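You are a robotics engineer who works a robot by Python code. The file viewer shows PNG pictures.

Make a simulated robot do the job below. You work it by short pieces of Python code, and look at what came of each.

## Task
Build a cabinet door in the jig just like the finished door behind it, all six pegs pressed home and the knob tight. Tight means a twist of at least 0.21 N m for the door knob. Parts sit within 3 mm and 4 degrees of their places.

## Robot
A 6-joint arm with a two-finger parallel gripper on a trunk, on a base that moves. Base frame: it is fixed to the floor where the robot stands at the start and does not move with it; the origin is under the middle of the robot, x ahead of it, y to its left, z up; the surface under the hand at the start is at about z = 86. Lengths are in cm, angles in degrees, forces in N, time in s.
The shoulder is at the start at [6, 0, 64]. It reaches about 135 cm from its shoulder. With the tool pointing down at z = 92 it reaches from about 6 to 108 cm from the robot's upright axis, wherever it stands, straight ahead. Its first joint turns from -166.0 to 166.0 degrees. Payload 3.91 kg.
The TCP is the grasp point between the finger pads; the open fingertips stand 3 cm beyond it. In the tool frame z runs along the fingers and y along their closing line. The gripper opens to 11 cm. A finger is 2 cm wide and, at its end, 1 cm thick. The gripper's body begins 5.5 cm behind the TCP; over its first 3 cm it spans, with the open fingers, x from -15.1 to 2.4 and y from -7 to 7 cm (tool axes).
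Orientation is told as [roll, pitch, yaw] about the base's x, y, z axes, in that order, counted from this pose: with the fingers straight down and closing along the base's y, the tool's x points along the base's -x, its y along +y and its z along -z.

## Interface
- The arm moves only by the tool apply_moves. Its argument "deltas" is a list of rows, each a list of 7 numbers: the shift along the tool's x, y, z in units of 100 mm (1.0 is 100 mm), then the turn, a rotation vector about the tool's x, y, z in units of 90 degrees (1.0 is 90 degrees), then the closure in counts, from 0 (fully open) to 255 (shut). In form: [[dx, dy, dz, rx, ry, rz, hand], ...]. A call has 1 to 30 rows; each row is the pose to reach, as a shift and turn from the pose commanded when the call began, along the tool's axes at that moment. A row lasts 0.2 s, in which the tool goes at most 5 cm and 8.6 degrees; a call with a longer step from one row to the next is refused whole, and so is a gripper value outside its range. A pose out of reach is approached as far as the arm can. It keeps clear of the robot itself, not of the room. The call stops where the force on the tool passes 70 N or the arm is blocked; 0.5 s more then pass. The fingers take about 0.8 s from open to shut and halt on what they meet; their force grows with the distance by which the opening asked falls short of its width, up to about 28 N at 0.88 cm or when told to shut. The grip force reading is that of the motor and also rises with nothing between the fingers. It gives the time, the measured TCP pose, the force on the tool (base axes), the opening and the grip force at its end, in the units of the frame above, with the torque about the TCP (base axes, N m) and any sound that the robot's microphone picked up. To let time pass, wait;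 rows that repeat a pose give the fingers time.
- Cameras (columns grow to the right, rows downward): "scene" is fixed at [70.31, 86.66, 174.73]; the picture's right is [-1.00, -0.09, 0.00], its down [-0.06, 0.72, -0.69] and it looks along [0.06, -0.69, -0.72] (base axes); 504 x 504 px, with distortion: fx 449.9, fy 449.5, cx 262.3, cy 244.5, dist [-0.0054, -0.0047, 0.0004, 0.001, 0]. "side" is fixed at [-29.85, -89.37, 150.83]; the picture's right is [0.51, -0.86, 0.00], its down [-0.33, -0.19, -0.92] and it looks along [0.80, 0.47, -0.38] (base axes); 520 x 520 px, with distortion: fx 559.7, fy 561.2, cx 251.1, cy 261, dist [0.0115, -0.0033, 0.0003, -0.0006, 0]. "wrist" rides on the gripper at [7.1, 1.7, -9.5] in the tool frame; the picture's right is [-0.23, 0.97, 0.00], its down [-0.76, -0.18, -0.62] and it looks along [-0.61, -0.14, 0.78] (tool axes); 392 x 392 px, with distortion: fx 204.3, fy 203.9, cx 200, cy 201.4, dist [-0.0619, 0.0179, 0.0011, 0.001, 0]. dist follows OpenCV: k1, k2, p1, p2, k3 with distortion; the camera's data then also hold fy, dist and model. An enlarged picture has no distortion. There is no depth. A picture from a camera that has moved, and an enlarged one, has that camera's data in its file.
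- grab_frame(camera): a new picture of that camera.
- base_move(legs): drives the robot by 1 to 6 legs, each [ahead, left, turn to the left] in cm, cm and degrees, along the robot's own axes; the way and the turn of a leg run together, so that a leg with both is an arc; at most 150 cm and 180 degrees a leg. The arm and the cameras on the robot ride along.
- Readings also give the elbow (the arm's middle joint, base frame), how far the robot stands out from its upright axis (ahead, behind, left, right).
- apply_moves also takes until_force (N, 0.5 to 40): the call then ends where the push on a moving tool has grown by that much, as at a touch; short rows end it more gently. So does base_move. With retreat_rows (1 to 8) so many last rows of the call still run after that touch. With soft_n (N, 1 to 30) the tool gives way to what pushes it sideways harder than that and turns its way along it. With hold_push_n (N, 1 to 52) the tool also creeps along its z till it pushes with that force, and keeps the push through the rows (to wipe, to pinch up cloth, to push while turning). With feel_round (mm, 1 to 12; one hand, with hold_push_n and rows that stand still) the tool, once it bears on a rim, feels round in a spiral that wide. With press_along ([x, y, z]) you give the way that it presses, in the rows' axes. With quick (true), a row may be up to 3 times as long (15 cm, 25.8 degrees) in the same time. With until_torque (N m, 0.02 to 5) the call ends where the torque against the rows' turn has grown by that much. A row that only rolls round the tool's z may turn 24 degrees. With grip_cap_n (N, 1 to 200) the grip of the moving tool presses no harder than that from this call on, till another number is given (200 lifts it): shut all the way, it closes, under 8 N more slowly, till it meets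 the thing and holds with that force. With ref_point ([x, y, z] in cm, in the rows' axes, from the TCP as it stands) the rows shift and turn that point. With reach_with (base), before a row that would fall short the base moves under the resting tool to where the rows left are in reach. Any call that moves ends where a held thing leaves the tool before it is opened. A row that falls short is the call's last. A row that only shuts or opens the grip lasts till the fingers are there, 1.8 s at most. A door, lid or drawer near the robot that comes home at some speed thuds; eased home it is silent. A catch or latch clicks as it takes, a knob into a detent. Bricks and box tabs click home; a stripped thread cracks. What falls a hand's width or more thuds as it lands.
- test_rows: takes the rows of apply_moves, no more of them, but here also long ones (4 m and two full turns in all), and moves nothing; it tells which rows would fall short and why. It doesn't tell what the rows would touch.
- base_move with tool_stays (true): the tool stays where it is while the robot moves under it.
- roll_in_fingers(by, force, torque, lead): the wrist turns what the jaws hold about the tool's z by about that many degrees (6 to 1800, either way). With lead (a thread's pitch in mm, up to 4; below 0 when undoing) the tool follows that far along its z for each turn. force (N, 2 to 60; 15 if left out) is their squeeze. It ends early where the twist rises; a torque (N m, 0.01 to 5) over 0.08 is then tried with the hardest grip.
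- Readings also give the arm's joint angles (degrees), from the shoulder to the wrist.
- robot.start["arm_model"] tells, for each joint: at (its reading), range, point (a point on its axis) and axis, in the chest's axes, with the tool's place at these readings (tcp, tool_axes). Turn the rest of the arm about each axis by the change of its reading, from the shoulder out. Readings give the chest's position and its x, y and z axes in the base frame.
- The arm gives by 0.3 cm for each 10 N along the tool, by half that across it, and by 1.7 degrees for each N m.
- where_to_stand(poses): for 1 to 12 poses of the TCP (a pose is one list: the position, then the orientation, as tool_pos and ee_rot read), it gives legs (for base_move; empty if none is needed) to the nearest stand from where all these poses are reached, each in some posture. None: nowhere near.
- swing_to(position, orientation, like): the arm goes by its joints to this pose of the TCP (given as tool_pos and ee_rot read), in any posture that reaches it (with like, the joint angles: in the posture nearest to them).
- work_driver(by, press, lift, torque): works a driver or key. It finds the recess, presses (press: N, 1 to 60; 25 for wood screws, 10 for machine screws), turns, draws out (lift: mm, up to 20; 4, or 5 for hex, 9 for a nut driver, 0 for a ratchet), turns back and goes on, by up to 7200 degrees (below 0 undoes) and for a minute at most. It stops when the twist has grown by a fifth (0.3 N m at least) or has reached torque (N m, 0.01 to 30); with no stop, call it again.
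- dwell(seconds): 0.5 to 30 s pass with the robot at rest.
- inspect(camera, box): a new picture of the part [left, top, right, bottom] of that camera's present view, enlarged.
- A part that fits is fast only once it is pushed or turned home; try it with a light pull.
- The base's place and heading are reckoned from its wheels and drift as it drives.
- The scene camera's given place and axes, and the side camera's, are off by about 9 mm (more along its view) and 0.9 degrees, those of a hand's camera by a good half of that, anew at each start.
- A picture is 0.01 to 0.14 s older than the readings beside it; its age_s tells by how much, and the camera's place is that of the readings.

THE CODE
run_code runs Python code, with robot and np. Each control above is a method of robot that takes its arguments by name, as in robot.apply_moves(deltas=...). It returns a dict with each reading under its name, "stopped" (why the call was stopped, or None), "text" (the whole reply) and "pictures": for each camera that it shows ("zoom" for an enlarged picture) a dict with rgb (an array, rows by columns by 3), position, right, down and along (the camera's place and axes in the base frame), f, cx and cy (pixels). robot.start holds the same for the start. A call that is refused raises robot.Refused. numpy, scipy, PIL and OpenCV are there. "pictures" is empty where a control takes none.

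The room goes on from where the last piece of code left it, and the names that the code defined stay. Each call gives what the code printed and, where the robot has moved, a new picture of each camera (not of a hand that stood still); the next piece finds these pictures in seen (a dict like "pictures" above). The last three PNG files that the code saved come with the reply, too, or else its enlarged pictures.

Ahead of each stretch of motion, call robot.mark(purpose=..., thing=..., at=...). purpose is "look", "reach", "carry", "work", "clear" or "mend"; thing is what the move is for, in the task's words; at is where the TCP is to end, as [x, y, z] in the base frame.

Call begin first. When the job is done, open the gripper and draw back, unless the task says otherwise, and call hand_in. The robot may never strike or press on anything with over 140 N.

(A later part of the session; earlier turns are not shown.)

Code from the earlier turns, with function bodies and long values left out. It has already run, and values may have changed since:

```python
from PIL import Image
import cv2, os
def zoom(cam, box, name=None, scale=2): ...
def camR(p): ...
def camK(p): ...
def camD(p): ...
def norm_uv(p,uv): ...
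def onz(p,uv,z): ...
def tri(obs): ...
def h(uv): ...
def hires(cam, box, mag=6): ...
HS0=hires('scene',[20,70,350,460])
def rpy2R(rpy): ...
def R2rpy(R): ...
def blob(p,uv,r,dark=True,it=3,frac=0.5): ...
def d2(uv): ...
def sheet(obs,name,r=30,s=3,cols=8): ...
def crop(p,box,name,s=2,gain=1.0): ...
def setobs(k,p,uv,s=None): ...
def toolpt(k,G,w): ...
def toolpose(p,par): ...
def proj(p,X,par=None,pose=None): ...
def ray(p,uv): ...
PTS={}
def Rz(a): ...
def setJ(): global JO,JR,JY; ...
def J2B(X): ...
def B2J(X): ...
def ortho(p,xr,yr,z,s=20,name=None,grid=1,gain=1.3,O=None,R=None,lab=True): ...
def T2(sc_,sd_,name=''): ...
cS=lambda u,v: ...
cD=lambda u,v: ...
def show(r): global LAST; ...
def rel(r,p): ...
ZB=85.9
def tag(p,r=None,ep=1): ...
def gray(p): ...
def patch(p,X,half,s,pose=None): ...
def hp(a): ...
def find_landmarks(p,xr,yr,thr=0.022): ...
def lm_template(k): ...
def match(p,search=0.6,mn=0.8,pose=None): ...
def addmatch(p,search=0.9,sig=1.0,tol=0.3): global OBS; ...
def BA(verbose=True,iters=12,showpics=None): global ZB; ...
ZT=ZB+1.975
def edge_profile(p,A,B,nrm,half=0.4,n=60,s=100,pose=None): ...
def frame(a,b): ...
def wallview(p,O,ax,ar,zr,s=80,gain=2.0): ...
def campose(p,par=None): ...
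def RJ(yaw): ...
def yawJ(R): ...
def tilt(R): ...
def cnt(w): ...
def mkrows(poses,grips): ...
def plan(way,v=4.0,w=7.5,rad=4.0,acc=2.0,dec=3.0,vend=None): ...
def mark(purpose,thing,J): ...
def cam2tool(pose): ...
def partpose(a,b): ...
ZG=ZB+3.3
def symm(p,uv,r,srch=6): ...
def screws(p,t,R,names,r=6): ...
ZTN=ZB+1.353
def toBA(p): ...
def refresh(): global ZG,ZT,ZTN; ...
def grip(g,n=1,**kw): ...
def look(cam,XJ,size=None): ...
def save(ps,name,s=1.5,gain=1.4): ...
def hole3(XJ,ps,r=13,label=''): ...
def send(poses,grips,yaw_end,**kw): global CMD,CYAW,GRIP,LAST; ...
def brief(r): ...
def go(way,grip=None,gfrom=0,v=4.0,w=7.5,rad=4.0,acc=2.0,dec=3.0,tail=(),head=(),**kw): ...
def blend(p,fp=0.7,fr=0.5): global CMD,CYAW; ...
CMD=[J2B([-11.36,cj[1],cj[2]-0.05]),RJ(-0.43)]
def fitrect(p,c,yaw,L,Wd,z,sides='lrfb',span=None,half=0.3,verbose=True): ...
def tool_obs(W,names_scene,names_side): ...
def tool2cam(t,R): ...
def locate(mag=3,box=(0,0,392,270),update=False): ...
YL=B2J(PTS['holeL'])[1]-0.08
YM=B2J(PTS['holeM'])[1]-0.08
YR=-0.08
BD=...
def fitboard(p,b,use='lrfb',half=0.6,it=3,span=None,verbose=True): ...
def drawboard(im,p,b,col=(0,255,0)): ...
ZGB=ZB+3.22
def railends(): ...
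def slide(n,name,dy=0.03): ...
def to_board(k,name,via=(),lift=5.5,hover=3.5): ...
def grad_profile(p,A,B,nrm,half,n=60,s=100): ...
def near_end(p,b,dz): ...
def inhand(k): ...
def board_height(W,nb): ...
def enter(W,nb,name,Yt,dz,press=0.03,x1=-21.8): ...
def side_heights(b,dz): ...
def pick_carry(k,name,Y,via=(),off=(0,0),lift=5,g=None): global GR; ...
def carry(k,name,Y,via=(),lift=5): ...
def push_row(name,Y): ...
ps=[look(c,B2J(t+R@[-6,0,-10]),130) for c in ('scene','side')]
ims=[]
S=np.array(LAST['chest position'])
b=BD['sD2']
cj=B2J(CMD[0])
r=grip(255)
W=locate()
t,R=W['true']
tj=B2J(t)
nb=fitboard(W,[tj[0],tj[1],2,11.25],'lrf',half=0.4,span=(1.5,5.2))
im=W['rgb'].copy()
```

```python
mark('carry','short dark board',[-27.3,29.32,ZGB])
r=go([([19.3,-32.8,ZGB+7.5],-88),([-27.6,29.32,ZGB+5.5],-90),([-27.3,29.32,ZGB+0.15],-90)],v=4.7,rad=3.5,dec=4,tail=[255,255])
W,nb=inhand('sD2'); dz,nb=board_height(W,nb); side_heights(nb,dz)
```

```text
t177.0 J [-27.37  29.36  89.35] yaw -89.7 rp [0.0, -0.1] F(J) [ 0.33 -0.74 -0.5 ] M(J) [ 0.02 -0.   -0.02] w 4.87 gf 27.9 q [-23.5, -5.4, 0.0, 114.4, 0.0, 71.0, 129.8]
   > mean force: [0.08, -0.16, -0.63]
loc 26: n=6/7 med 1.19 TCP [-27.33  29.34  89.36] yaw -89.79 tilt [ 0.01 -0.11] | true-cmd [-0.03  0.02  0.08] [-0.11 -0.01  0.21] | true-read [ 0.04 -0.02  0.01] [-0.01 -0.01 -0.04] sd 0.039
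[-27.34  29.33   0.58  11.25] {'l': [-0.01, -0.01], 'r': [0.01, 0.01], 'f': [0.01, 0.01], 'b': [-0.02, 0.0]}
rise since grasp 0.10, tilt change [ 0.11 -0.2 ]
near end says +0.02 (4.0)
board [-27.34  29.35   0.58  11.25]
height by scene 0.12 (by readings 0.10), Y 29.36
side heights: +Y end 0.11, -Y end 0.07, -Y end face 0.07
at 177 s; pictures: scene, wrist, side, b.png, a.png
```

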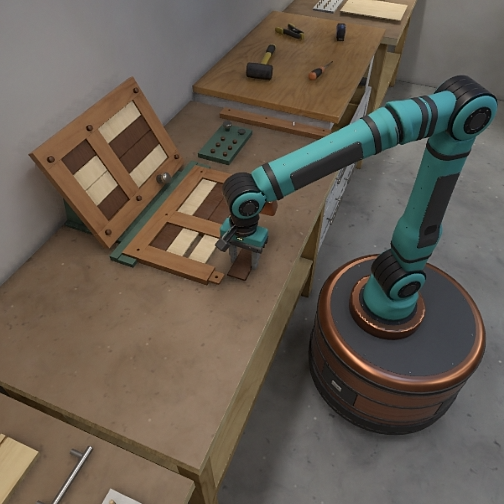

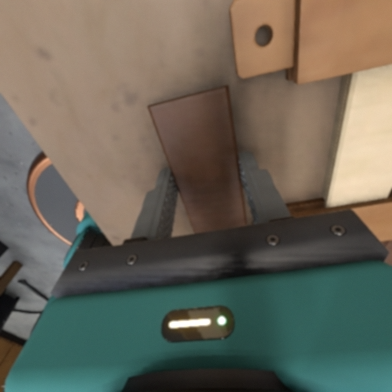

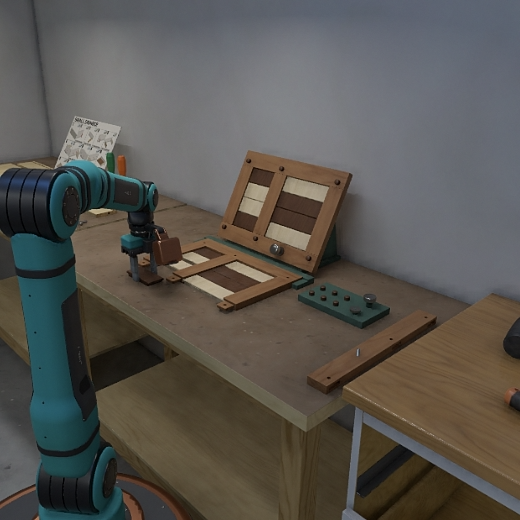

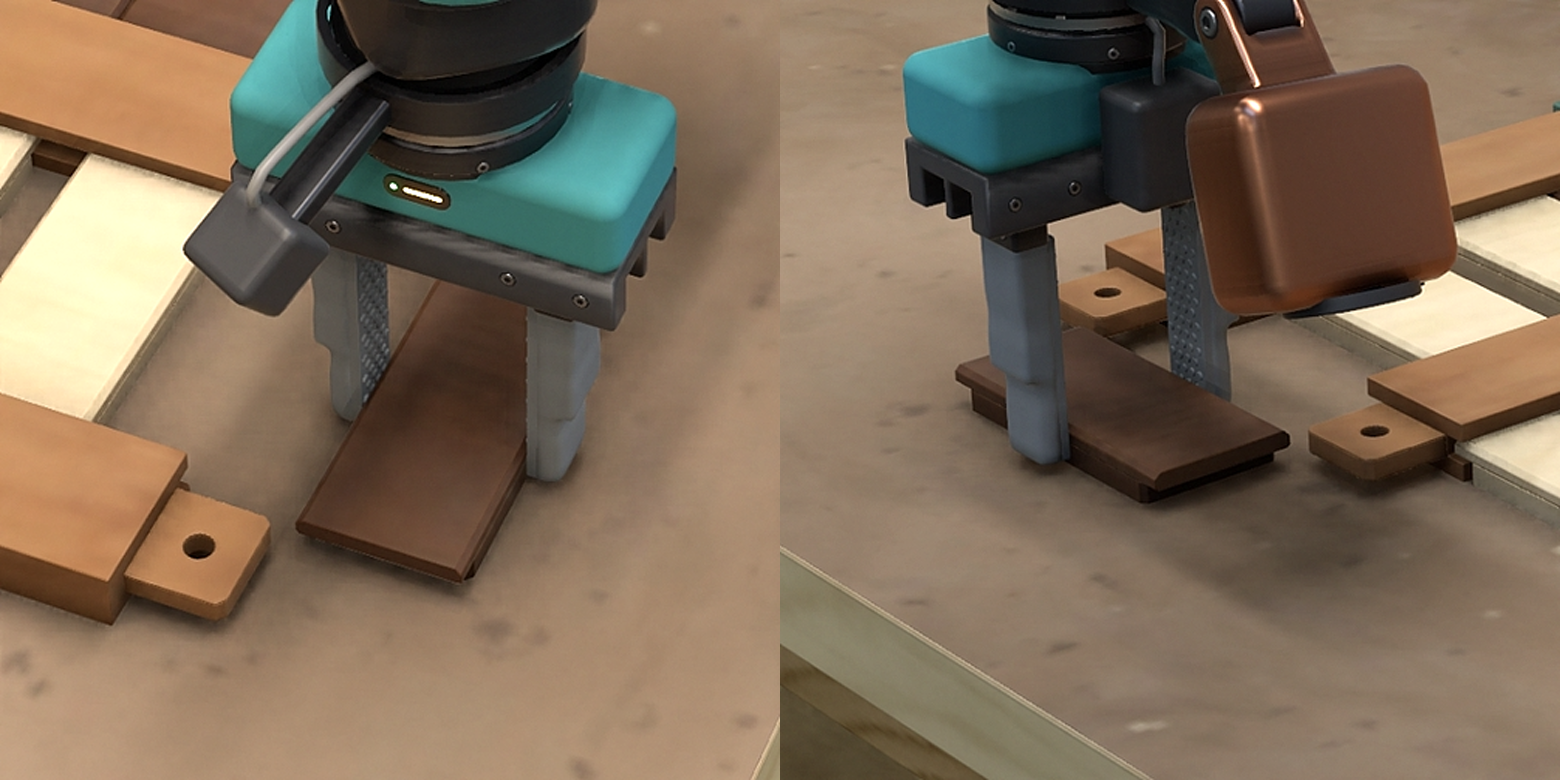

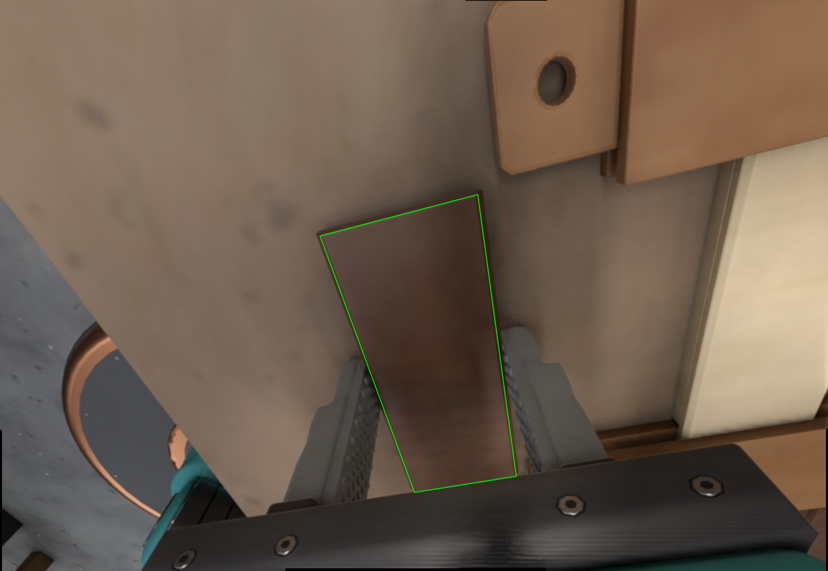

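```python
r=enter(W,nb,'short dark board',29.34,0.10,press=0.04,x1=-20.4)
assert not r['stopped']
r=push_row('short dark board',29.35)
save([look('scene',[-14,29,ZB+1],120),look('side',[-14,29,ZB+1],130)],'b.png')
```

```text
enter at y 29.31 z 89.20 yaw -90.40
t179.7 J [-23.67  29.2   89.23] yaw -90.4 rp [-0.1, -0.1] F(J) [-0.79 -0.86 -1.1 ] M(J) [-0.   -0.03 -0.01] w 4.88 gf 27.7 q [-21.0, -2.7, 0.0, 111.7, 0.0, 71.0, 127.8]
   > stopped in row 11: the force on the tool changed by as much as was asked; the commanded pose now lies on the row's line, as far along as the tool got
Traceback (most recent call last):
  File "code64", line 2, in <module>
    assert not r['stopped']
           ^^^^^^^^^^^^^^^^
AssertionError
at 180 s; pictures: scene, wrist, side
```

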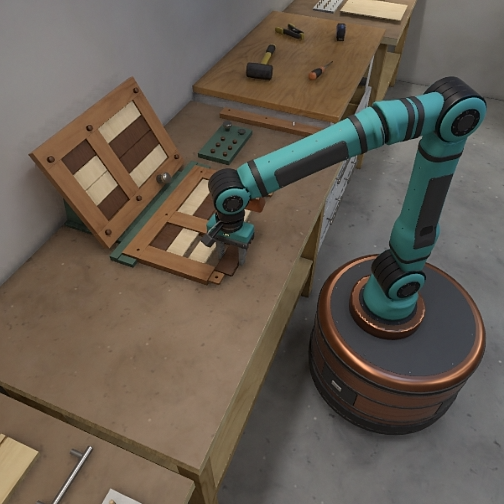

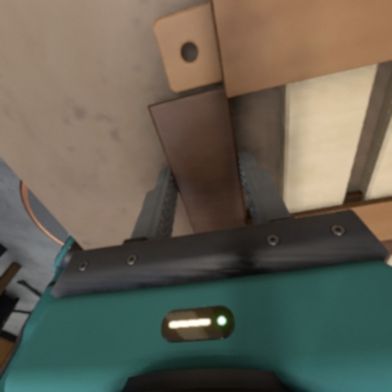

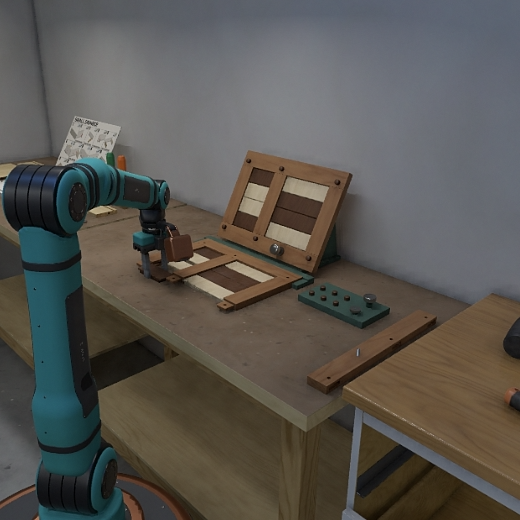

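```python
print(B2J(CMD[0]))
ps=[look('scene',[-21.5,34,ZB+1],50),look('side',[-21.5,24.5,ZB+1],45)]; save(ps,'b.png',gain=1.8)
W=locate(); Image.fromarray(W['rgb']).save('a.png'); tj=B2J(W['true'][0])
nb=fitboard(W,[tj[0],tj[1],0,11.25],'lrf',half=0.25,span=(1.5,4.6))
for y in (YR,YM,YL):
    out=[]
    for c in ('scene','side'):
        a=look(c,[-22.9,y,ZTN]); out.append(B2J(onz(a,blob(a,proj(a,J2B([-22.87,y,ZTN])),11),ZTN))[:2])
    print(out)
```

```text
[-23.67  29.31  89.2 ]
loc 27: n=6/7 med 0.65 TCP [-23.66  29.2   89.27] yaw -90.49 tilt [-0.12 -0.1 ] | true-cmd [ 0.01 -0.11  0.07] [-0.1   0.12 -0.09] | true-read [0.01 0.01 0.04] [ 0.    0.02 -0.05] sd 0.046
[-23.77  29.2   -0.15  11.25] {'l': [-0.11, -0.11], 'r': [0.11, 0.11], 'f': [-0.0, 0.0]}
[array([-22.64,   1.12]), array([-22.9 ,  -0.14])]
[array([-22.61,  21.68]), array([-22.98,  21.78])]
[array([-22.93,  36.93]), array([-21.79,  36.98])]
at 180 s; pictures: b.png, a.png
```

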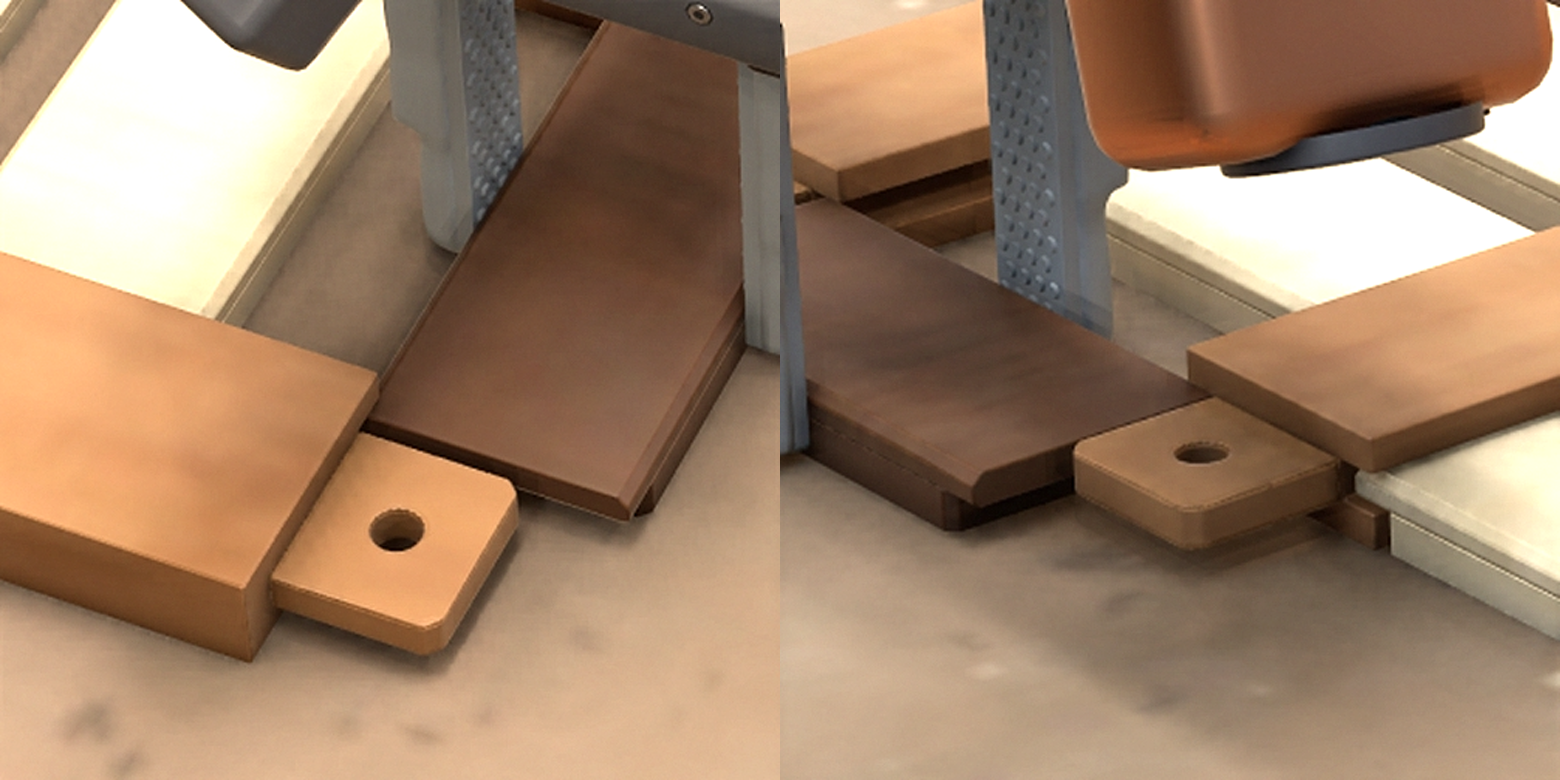

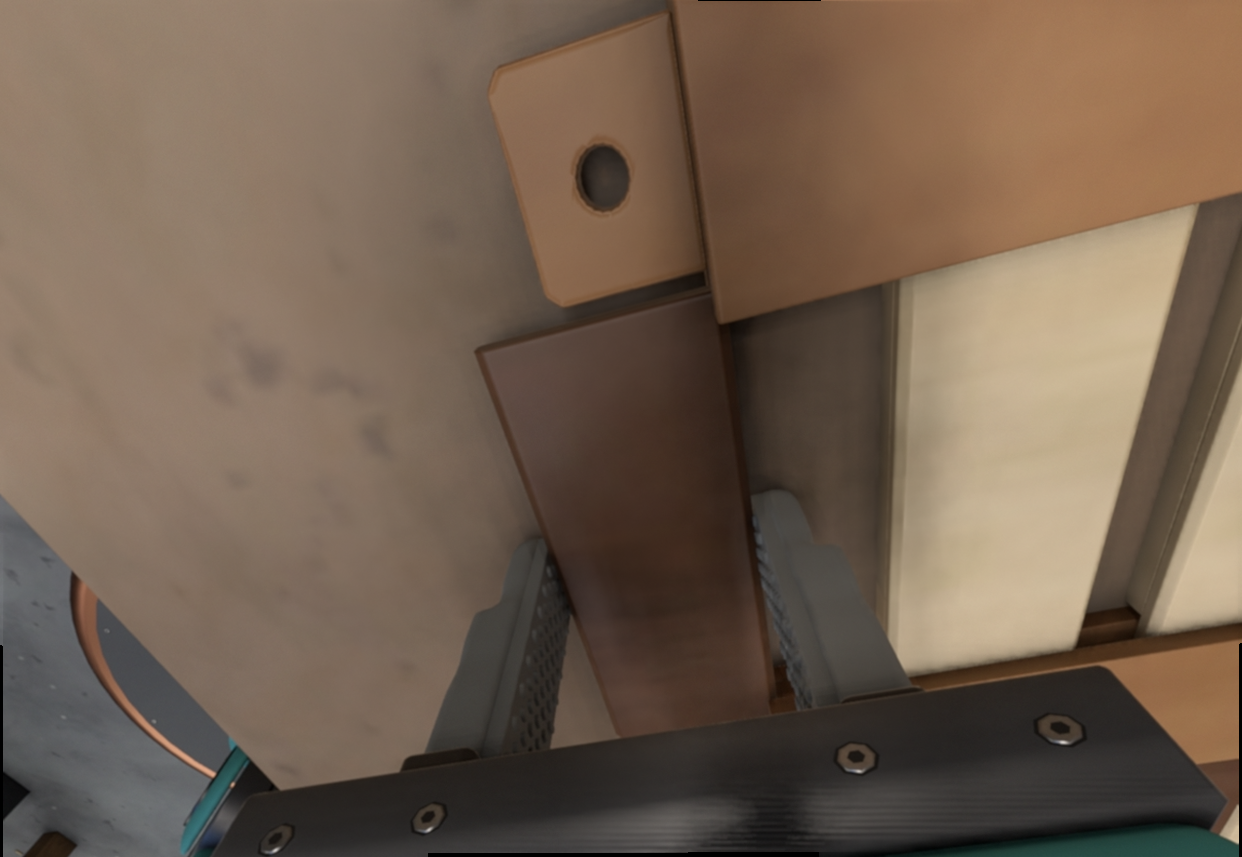

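```python
cj=B2J(CMD[0])
mark('work','short dark board',[-20.4,29.45,cj[2]-0.03])
r=go([([cj[0]+0.05,29.47,cj[2]-0.04],-90.3),([-20.4,29.47,cj[2]-0.04],-90.3)],v=0.4,rad=0.05,acc=2,dec=1,until_force=7)
assert not r['stopped']
r=push_row('short dark board',29.4)
save([look('scene',[-14,29,ZB+1],120),look('side',[-14,29,ZB+1],130)],'b.png')
```

```text
t182.1 J [-20.55  29.41  89.14] yaw -90.3 rp [-0.2, -0.1] F(J) [0.1  0.03 1.7 ] M(J) [0.05 0.02 0.03] w 4.88 gf 28.3 q [-19.2, -0.1, 0.0, 109.0, 0.0, 71.2, 126.0]
t182.8 J [-20.51  29.43  89.12] yaw -90.4 rp [-0.3, -0.1] F(J) [0.9  1.52 0.1 ] M(J) [-0.01  0.03  0.02] w 5.59 gf 0.1 q [-19.2, 0.0, 0.0, 108.9, 0.0, 71.2, 126.0]
   > mean force: [-0.19, 0.2, 0.74]
t185.6 J [-24.48  29.54  89.21] yaw -90.0 rp [0.0, 0.0] F(J) [-0.06 -0.85 -0.4 ] M(J) [-0.01 -0.   -0.04] w 0.0 gf 20.0 q [-21.6, -3.2, 0.0, 112.3, -0.1, 70.9, 128.1]
t187.5 J [-22.19  29.27  89.39] yaw -90.0 rp [-0.1, 0.0] F(J) [-6.61 -0.93 -0.1 ] M(J) [-0.05  0.14 -0.01] w 0.0 gf 19.6 q [-20.1, -1.5, 0.0, 110.4, 0.0, 71.1, 126.6]
at 188 s; pictures: scene, wrist, side, b.png
```

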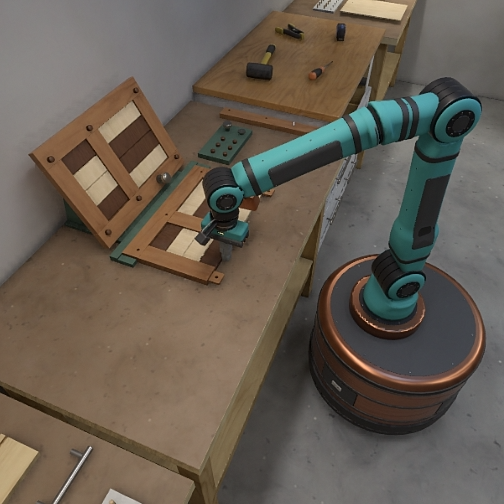

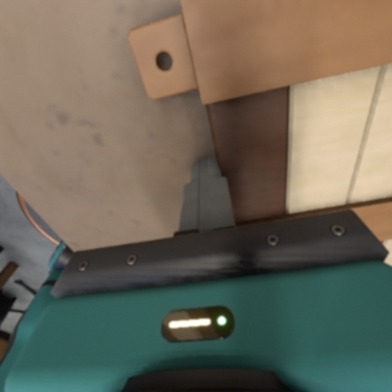

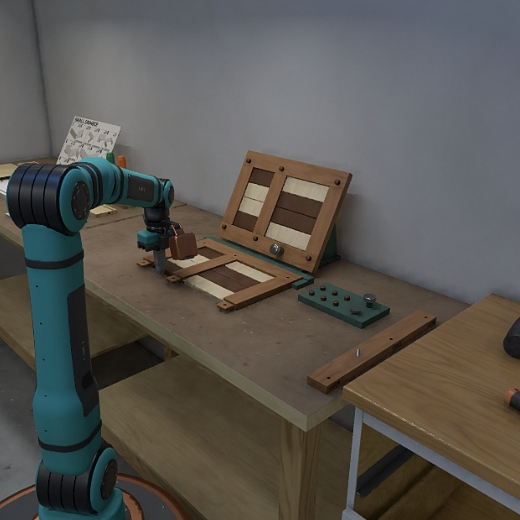

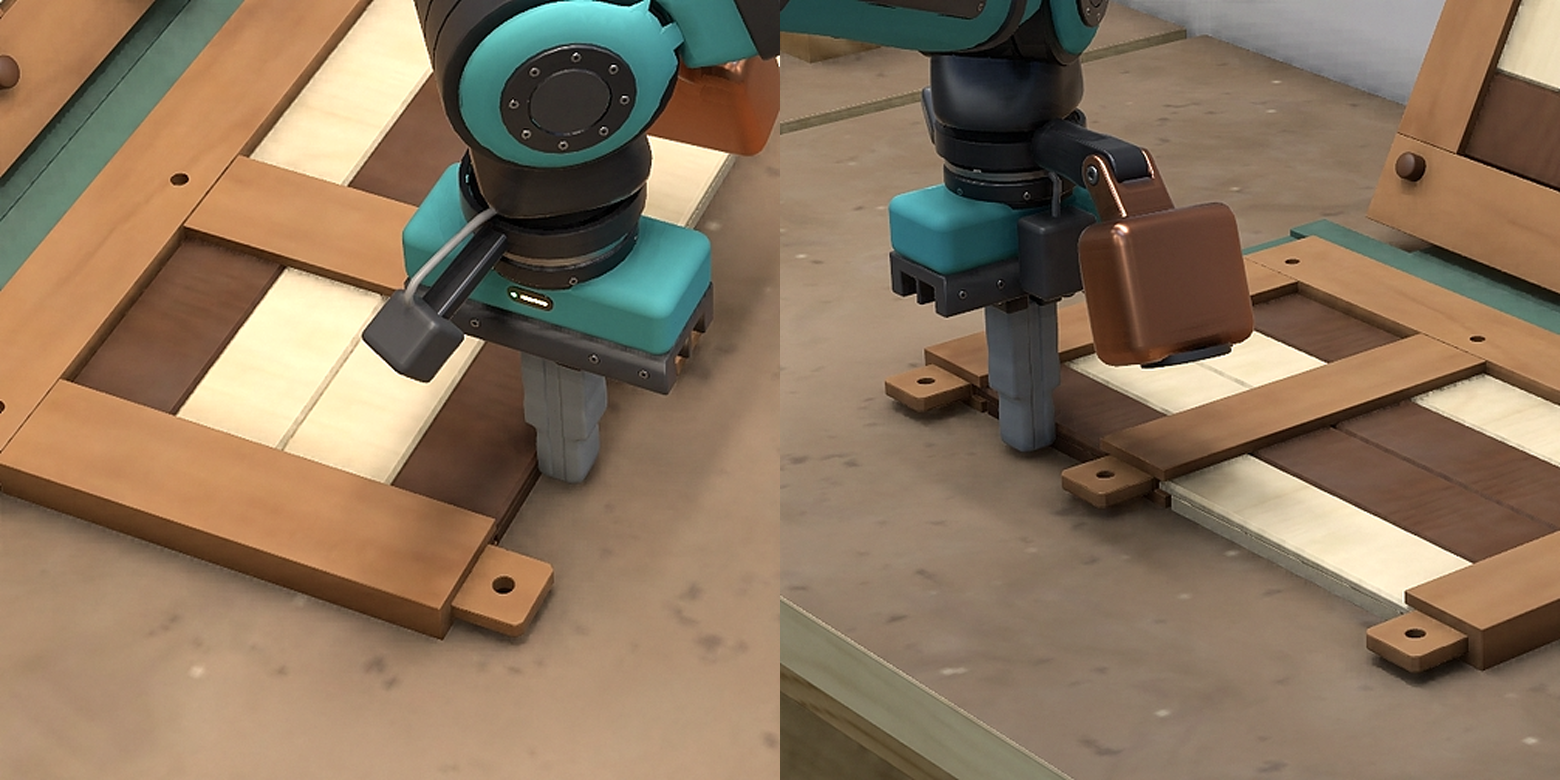

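```python
A=B2J(PTS['s2far']);B=B2J(PTS['s2near']); ys=np.degrees(np.arctan2(*(A-B)[1::-1])); cs=((A+B)/2+Rz(ys)@[0,1.0,0])[:2]; print(cs,ys)
cj=B2J(CMD[0])
mark('reach','second stile',[*cs,ZG])
r=go([([cj[0]-0.8,cj[1],ZG+6],-90),([cs[0],cs[1]+0.5,ZG+9],ys-180),([*cs,ZG+4.5],ys-180)],grip=cnt(7.0),gfrom=5,v=4.6,rad=3.5,acc=3,dec=4)
W=locate(); Image.fromarray(W['rgb']).save('a.png')
fitrect(W,cs,ys,41.9,4.94,ZT,'lr',span=(1,9))
RE=[]
for y in (YR,YM,YL):
    a=[look(c,[-22.9,y,ZTN]) for c in ('scene','side')]; RE.append(hole3([-22.9,y,ZTN],a,r=11))
for y in (YR,YM,YL):
    a=[look(c,[0,y,ZT]) for c in ('scene','side')]; hole3([0.04,y,ZT],a,r=10)
```

```text
[-10.73 -37.66] 0.9443606359858202
t192.9 J [-10.87 -37.7   93.85] yaw -178.9 rp [-0.1, -0.4] F(J) [0.26 0.18 0.  ] M(J) [ 0.    0.02 -0.01] w 6.99 gf 0.0 q [47.0, 6.4, 0.0, 96.6, -0.1, 77.1, 148.5]
loc 28: n=11/11 med 0.51 TCP [-10.9  -37.69  93.83] yaw -178.92 tilt [-0.38  0.05] | true-cmd [-0.17 -0.03  0.12] [0.05 0.38 0.13] | true-read [-0.04  0.01 -0.02] [-0.04 -0.02  0.02] sd 0.044
{'l': [-0.032, -0.03], 'r': [-0.048, -0.048]}
 hole [-22.91  -0.14] h 1.360 miss 0.004 on plane [array([-22.91,  -0.13]), array([-22.91,  -0.14])]
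 hole [-22.98  21.88] h 1.354 miss 0.004 on plane [array([-22.99,  21.89]), array([-22.98,  21.86])]
 hole [-22.94  36.94] h 1.373 miss 0.004 on plane [array([-22.94,  36.94]), array([-22.92,  36.96])]
 hole [ 0.04 -0.07] h 1.999 miss 0.006 on plane [array([ 0.05, -0.08]), array([ 0.03, -0.08])]
 hole [ 0.05 21.87] h 1.995 miss 0.004 on plane [array([ 0.05, 21.88]), array([ 0.03, 21.86])]
 hole [ 0.04 36.84] h 1.992 miss 0.008 on plane [array([ 0.02, 36.85]), array([ 0.04, 36.83])]
at 193 s; pictures: scene, wrist, side, a.png
```

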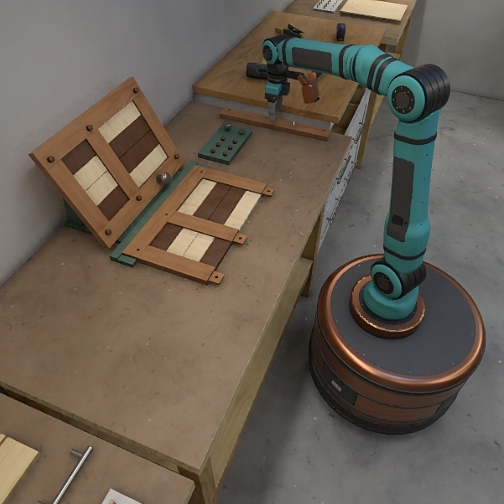

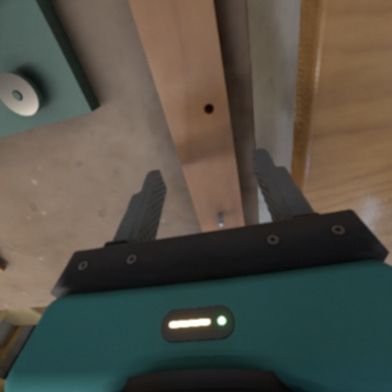

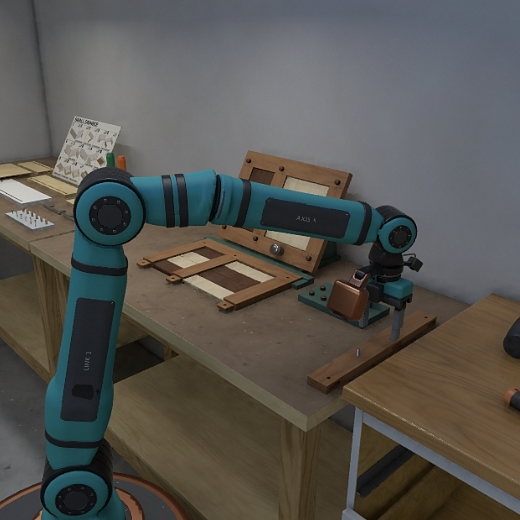

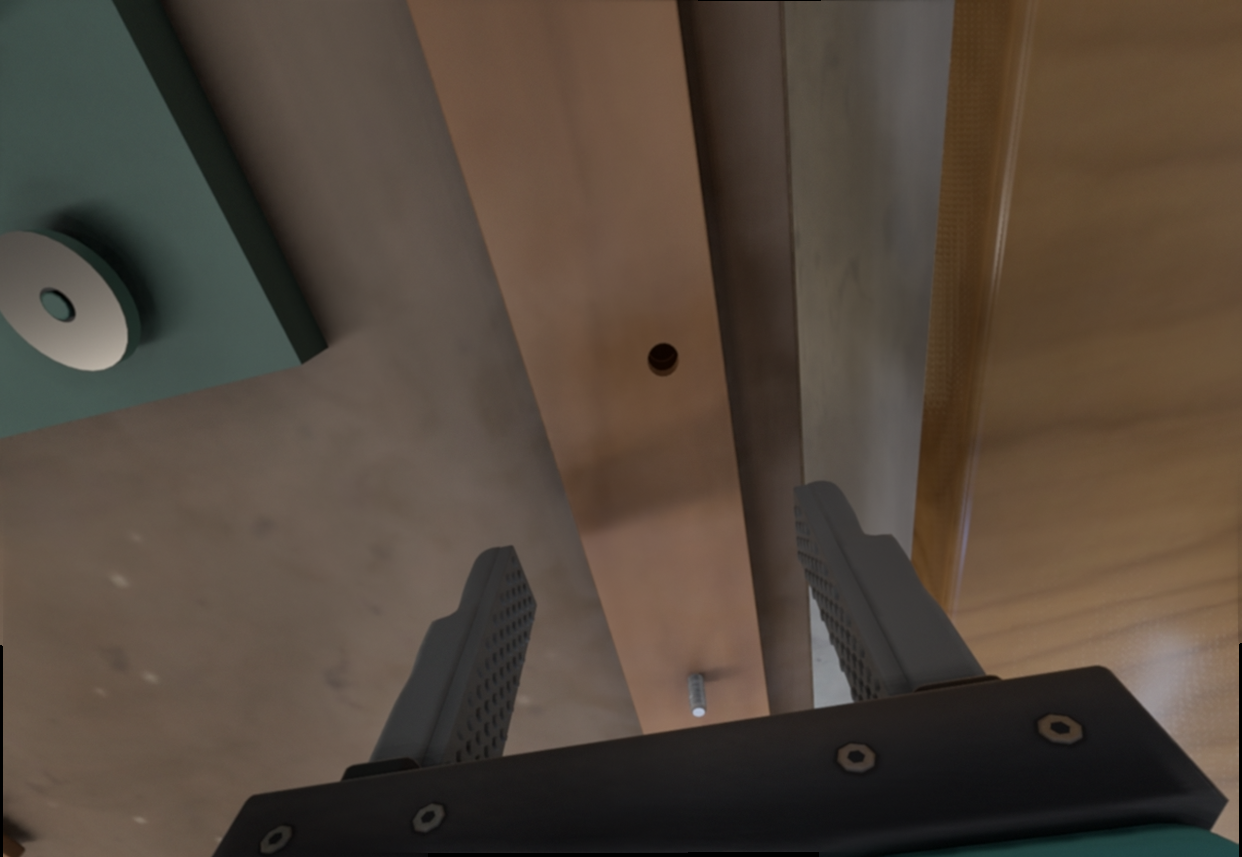

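```python
W28=W
cs=cs+[0,-0.03]
mark('reach','second stile',[*cs,ZG])
r=go([([*cs,ZG],ys-180)],v=1.8,acc=1.5,dec=2,tail=[255])
GR=dict(t=np.array(r['tool_pos']),R=rpy2R(r['ee_rot']),w=r['width']); assert 4.8<r['width']<5.1
mark('carry','second stile',[-27.6,18.4,ZG+0.25])
r=go([([*cs,ZG+8],ys-180),([-27.0,12,ZG+7],-92),([-27.8,18.4,ZG+4],-90),([-27.6,18.4,ZG+0.25],-90)],v=3.9,rad=3.5,dec=4,tail=[255,255])
W=locate(); Image.fromarray(W['rgb']).resize((828,571)).save('a.png')
def s2holes(x,y0,z):
    out=[];pp=[]
    for y in (0,21.94,36.91):
        a=[look(c,[x,y0+y,z]) for c in ('scene','side')]; out.append(hole3([x,y0+y,z],a,r=12)); pp.append(a)
    save(pp[0],'b.png'); save(pp[2],'c.png')
    return np.array(out)
H=s2holes(-26.6,-0.055,ZT+0.25)
```

```text
t195.3 J [-10.85 -37.68  89.31] yaw -178.9 rp [0.0, 0.0] F(J) [-0.22  0.04 -0.1 ] M(J) [-0.04 -0.01 -0.05] w 5.0 gf 28.1 q [47.0, 7.2, 0.0, 100.5, 0.1, 72.2, 148.5]
t200.7 J [-27.82  18.43  89.55] yaw -90.0 rp [-0.2, -0.1] F(J) [-0.6  -0.08 -1.  ] M(J) [ 0.01 -0.01  0.01] w 5.0 gf 28.1 q [-13.1, -11.7, 0.0, 120.0, 0.0, 71.8, 119.8]
   > mean force: [0.11, -0.23, -2.58]
loc 29: n=1/1 med 0.00 TCP [-27.82  18.43  89.55] yaw -90.04 tilt [-0.2 -0.1] | true-cmd [-0.22  0.03  0.09] [-0.1   0.2  -0.04] | true-read [0. 0. 0.] [0. 0. 0.] sd 0.08
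 hole [-26.72   0.1 ] h 2.256 miss 0.004 on plane [array([-26.72,   0.1 ]), array([-26.7 ,   0.11])]
 hole [-26.63  22.08] h 2.245 miss 0.023 on plane [array([-26.6 ,  22.06]), array([-26.67,  22.05])]
 hole [-26.54  37.02] h 2.224 miss 0.001 on plane [array([-26.55,  37.04]), array([-26.57,  36.96])]
at 201 s; pictures: scene, wrist, side, a.png, b.png, c.png
```

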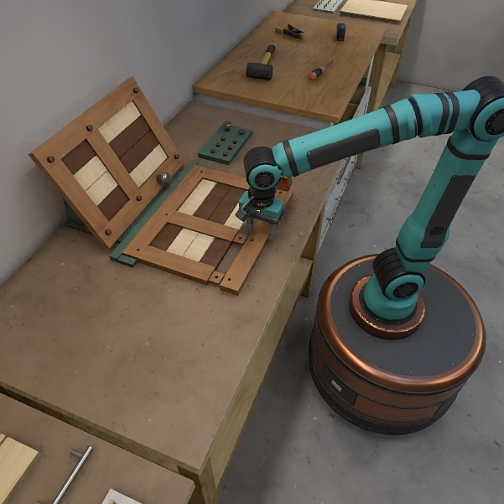

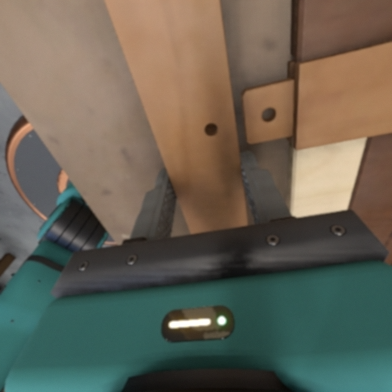

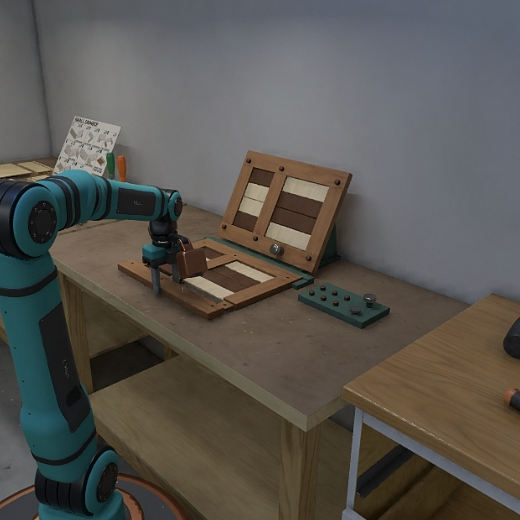

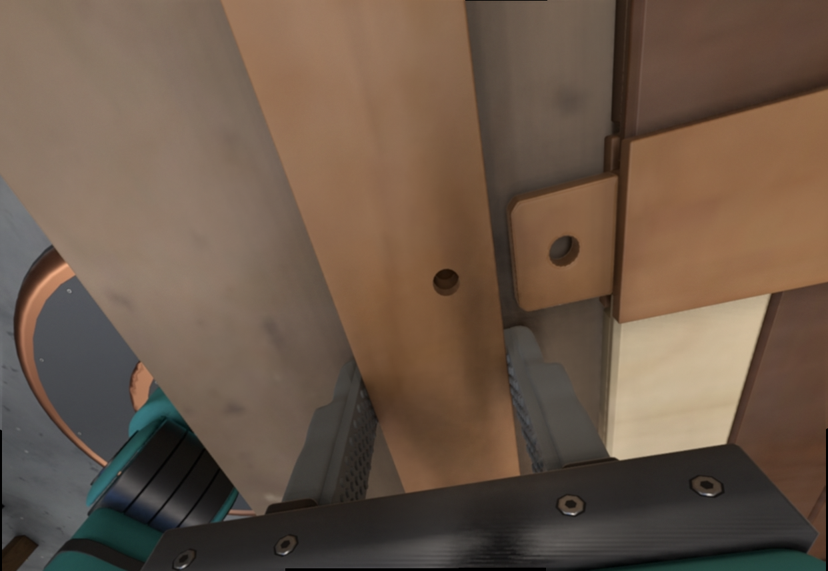

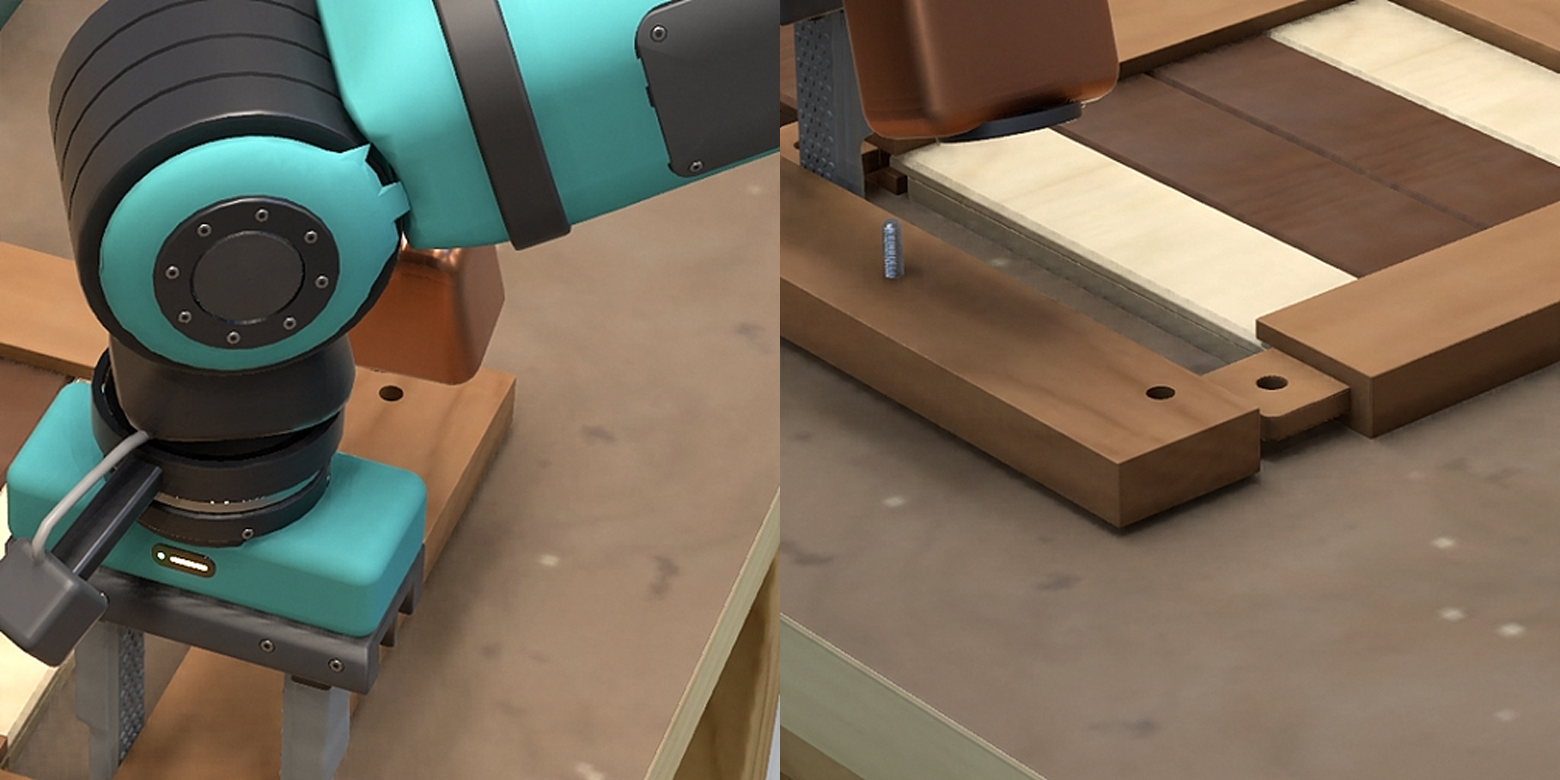

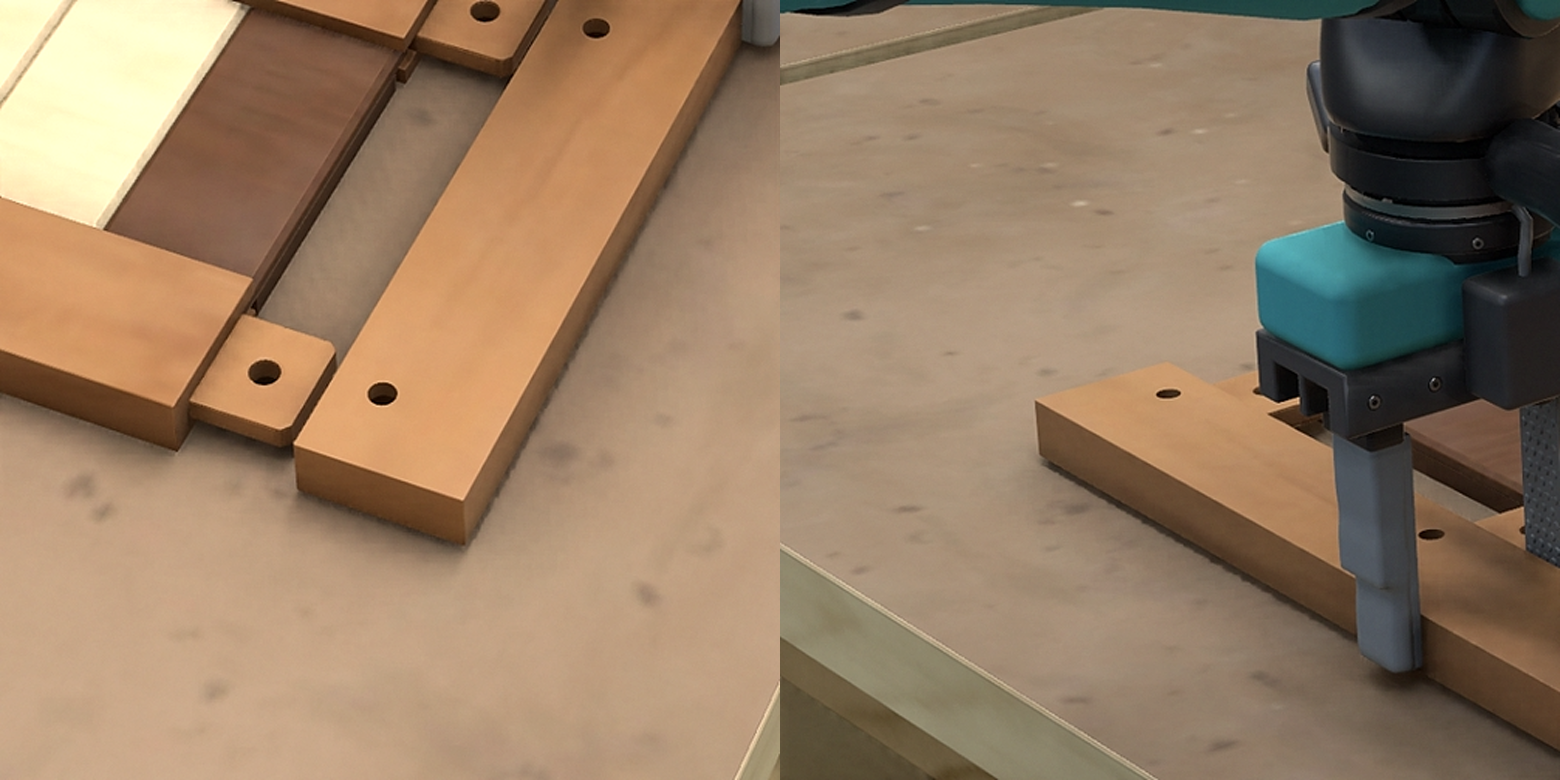

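```python
cj=B2J(CMD[0])
mark('work','second stile',[-25.5,18.28,cj[2]-0.26])
r=go([([cj[0]+0.3,cj[1]-0.11,cj[2]-0.26],-89.75),([-25.5,cj[1]-0.11,cj[2]-0.26],-89.75)],v=0.3,rad=0.08,acc=1.5,dec=1,until_force=12)
H=s2holes(-24.55,-0.055,ZT)
```

```text
t202.9 J [-25.62  18.19  89.27] yaw -89.6 rp [-0.2, -0.1] F(J) [-0.74 -0.33 -0.3 ] M(J) [-0.14  0.   -0.04] w 5.0 gf 27.6 q [-11.8, -9.9, 0.0, 118.7, 0.0, 71.3, 117.9]
 hole [-24.49  -0.03] h 1.993 miss 0.001 on plane [array([-24.49,  -0.02]), array([-24.49,  -0.04])]
 hole [-24.66  22.  ] h 2.022 miss 0.080 on plane [array([-24.57,  21.92]), array([-24.75,  21.98])]
 hole [-24.64  36.88] h 2.003 miss 0.002 on plane [array([-24.64,  36.88]), array([-24.64,  36.89])]
at 203 s; pictures: scene, wrist, side, b.png, c.png
```

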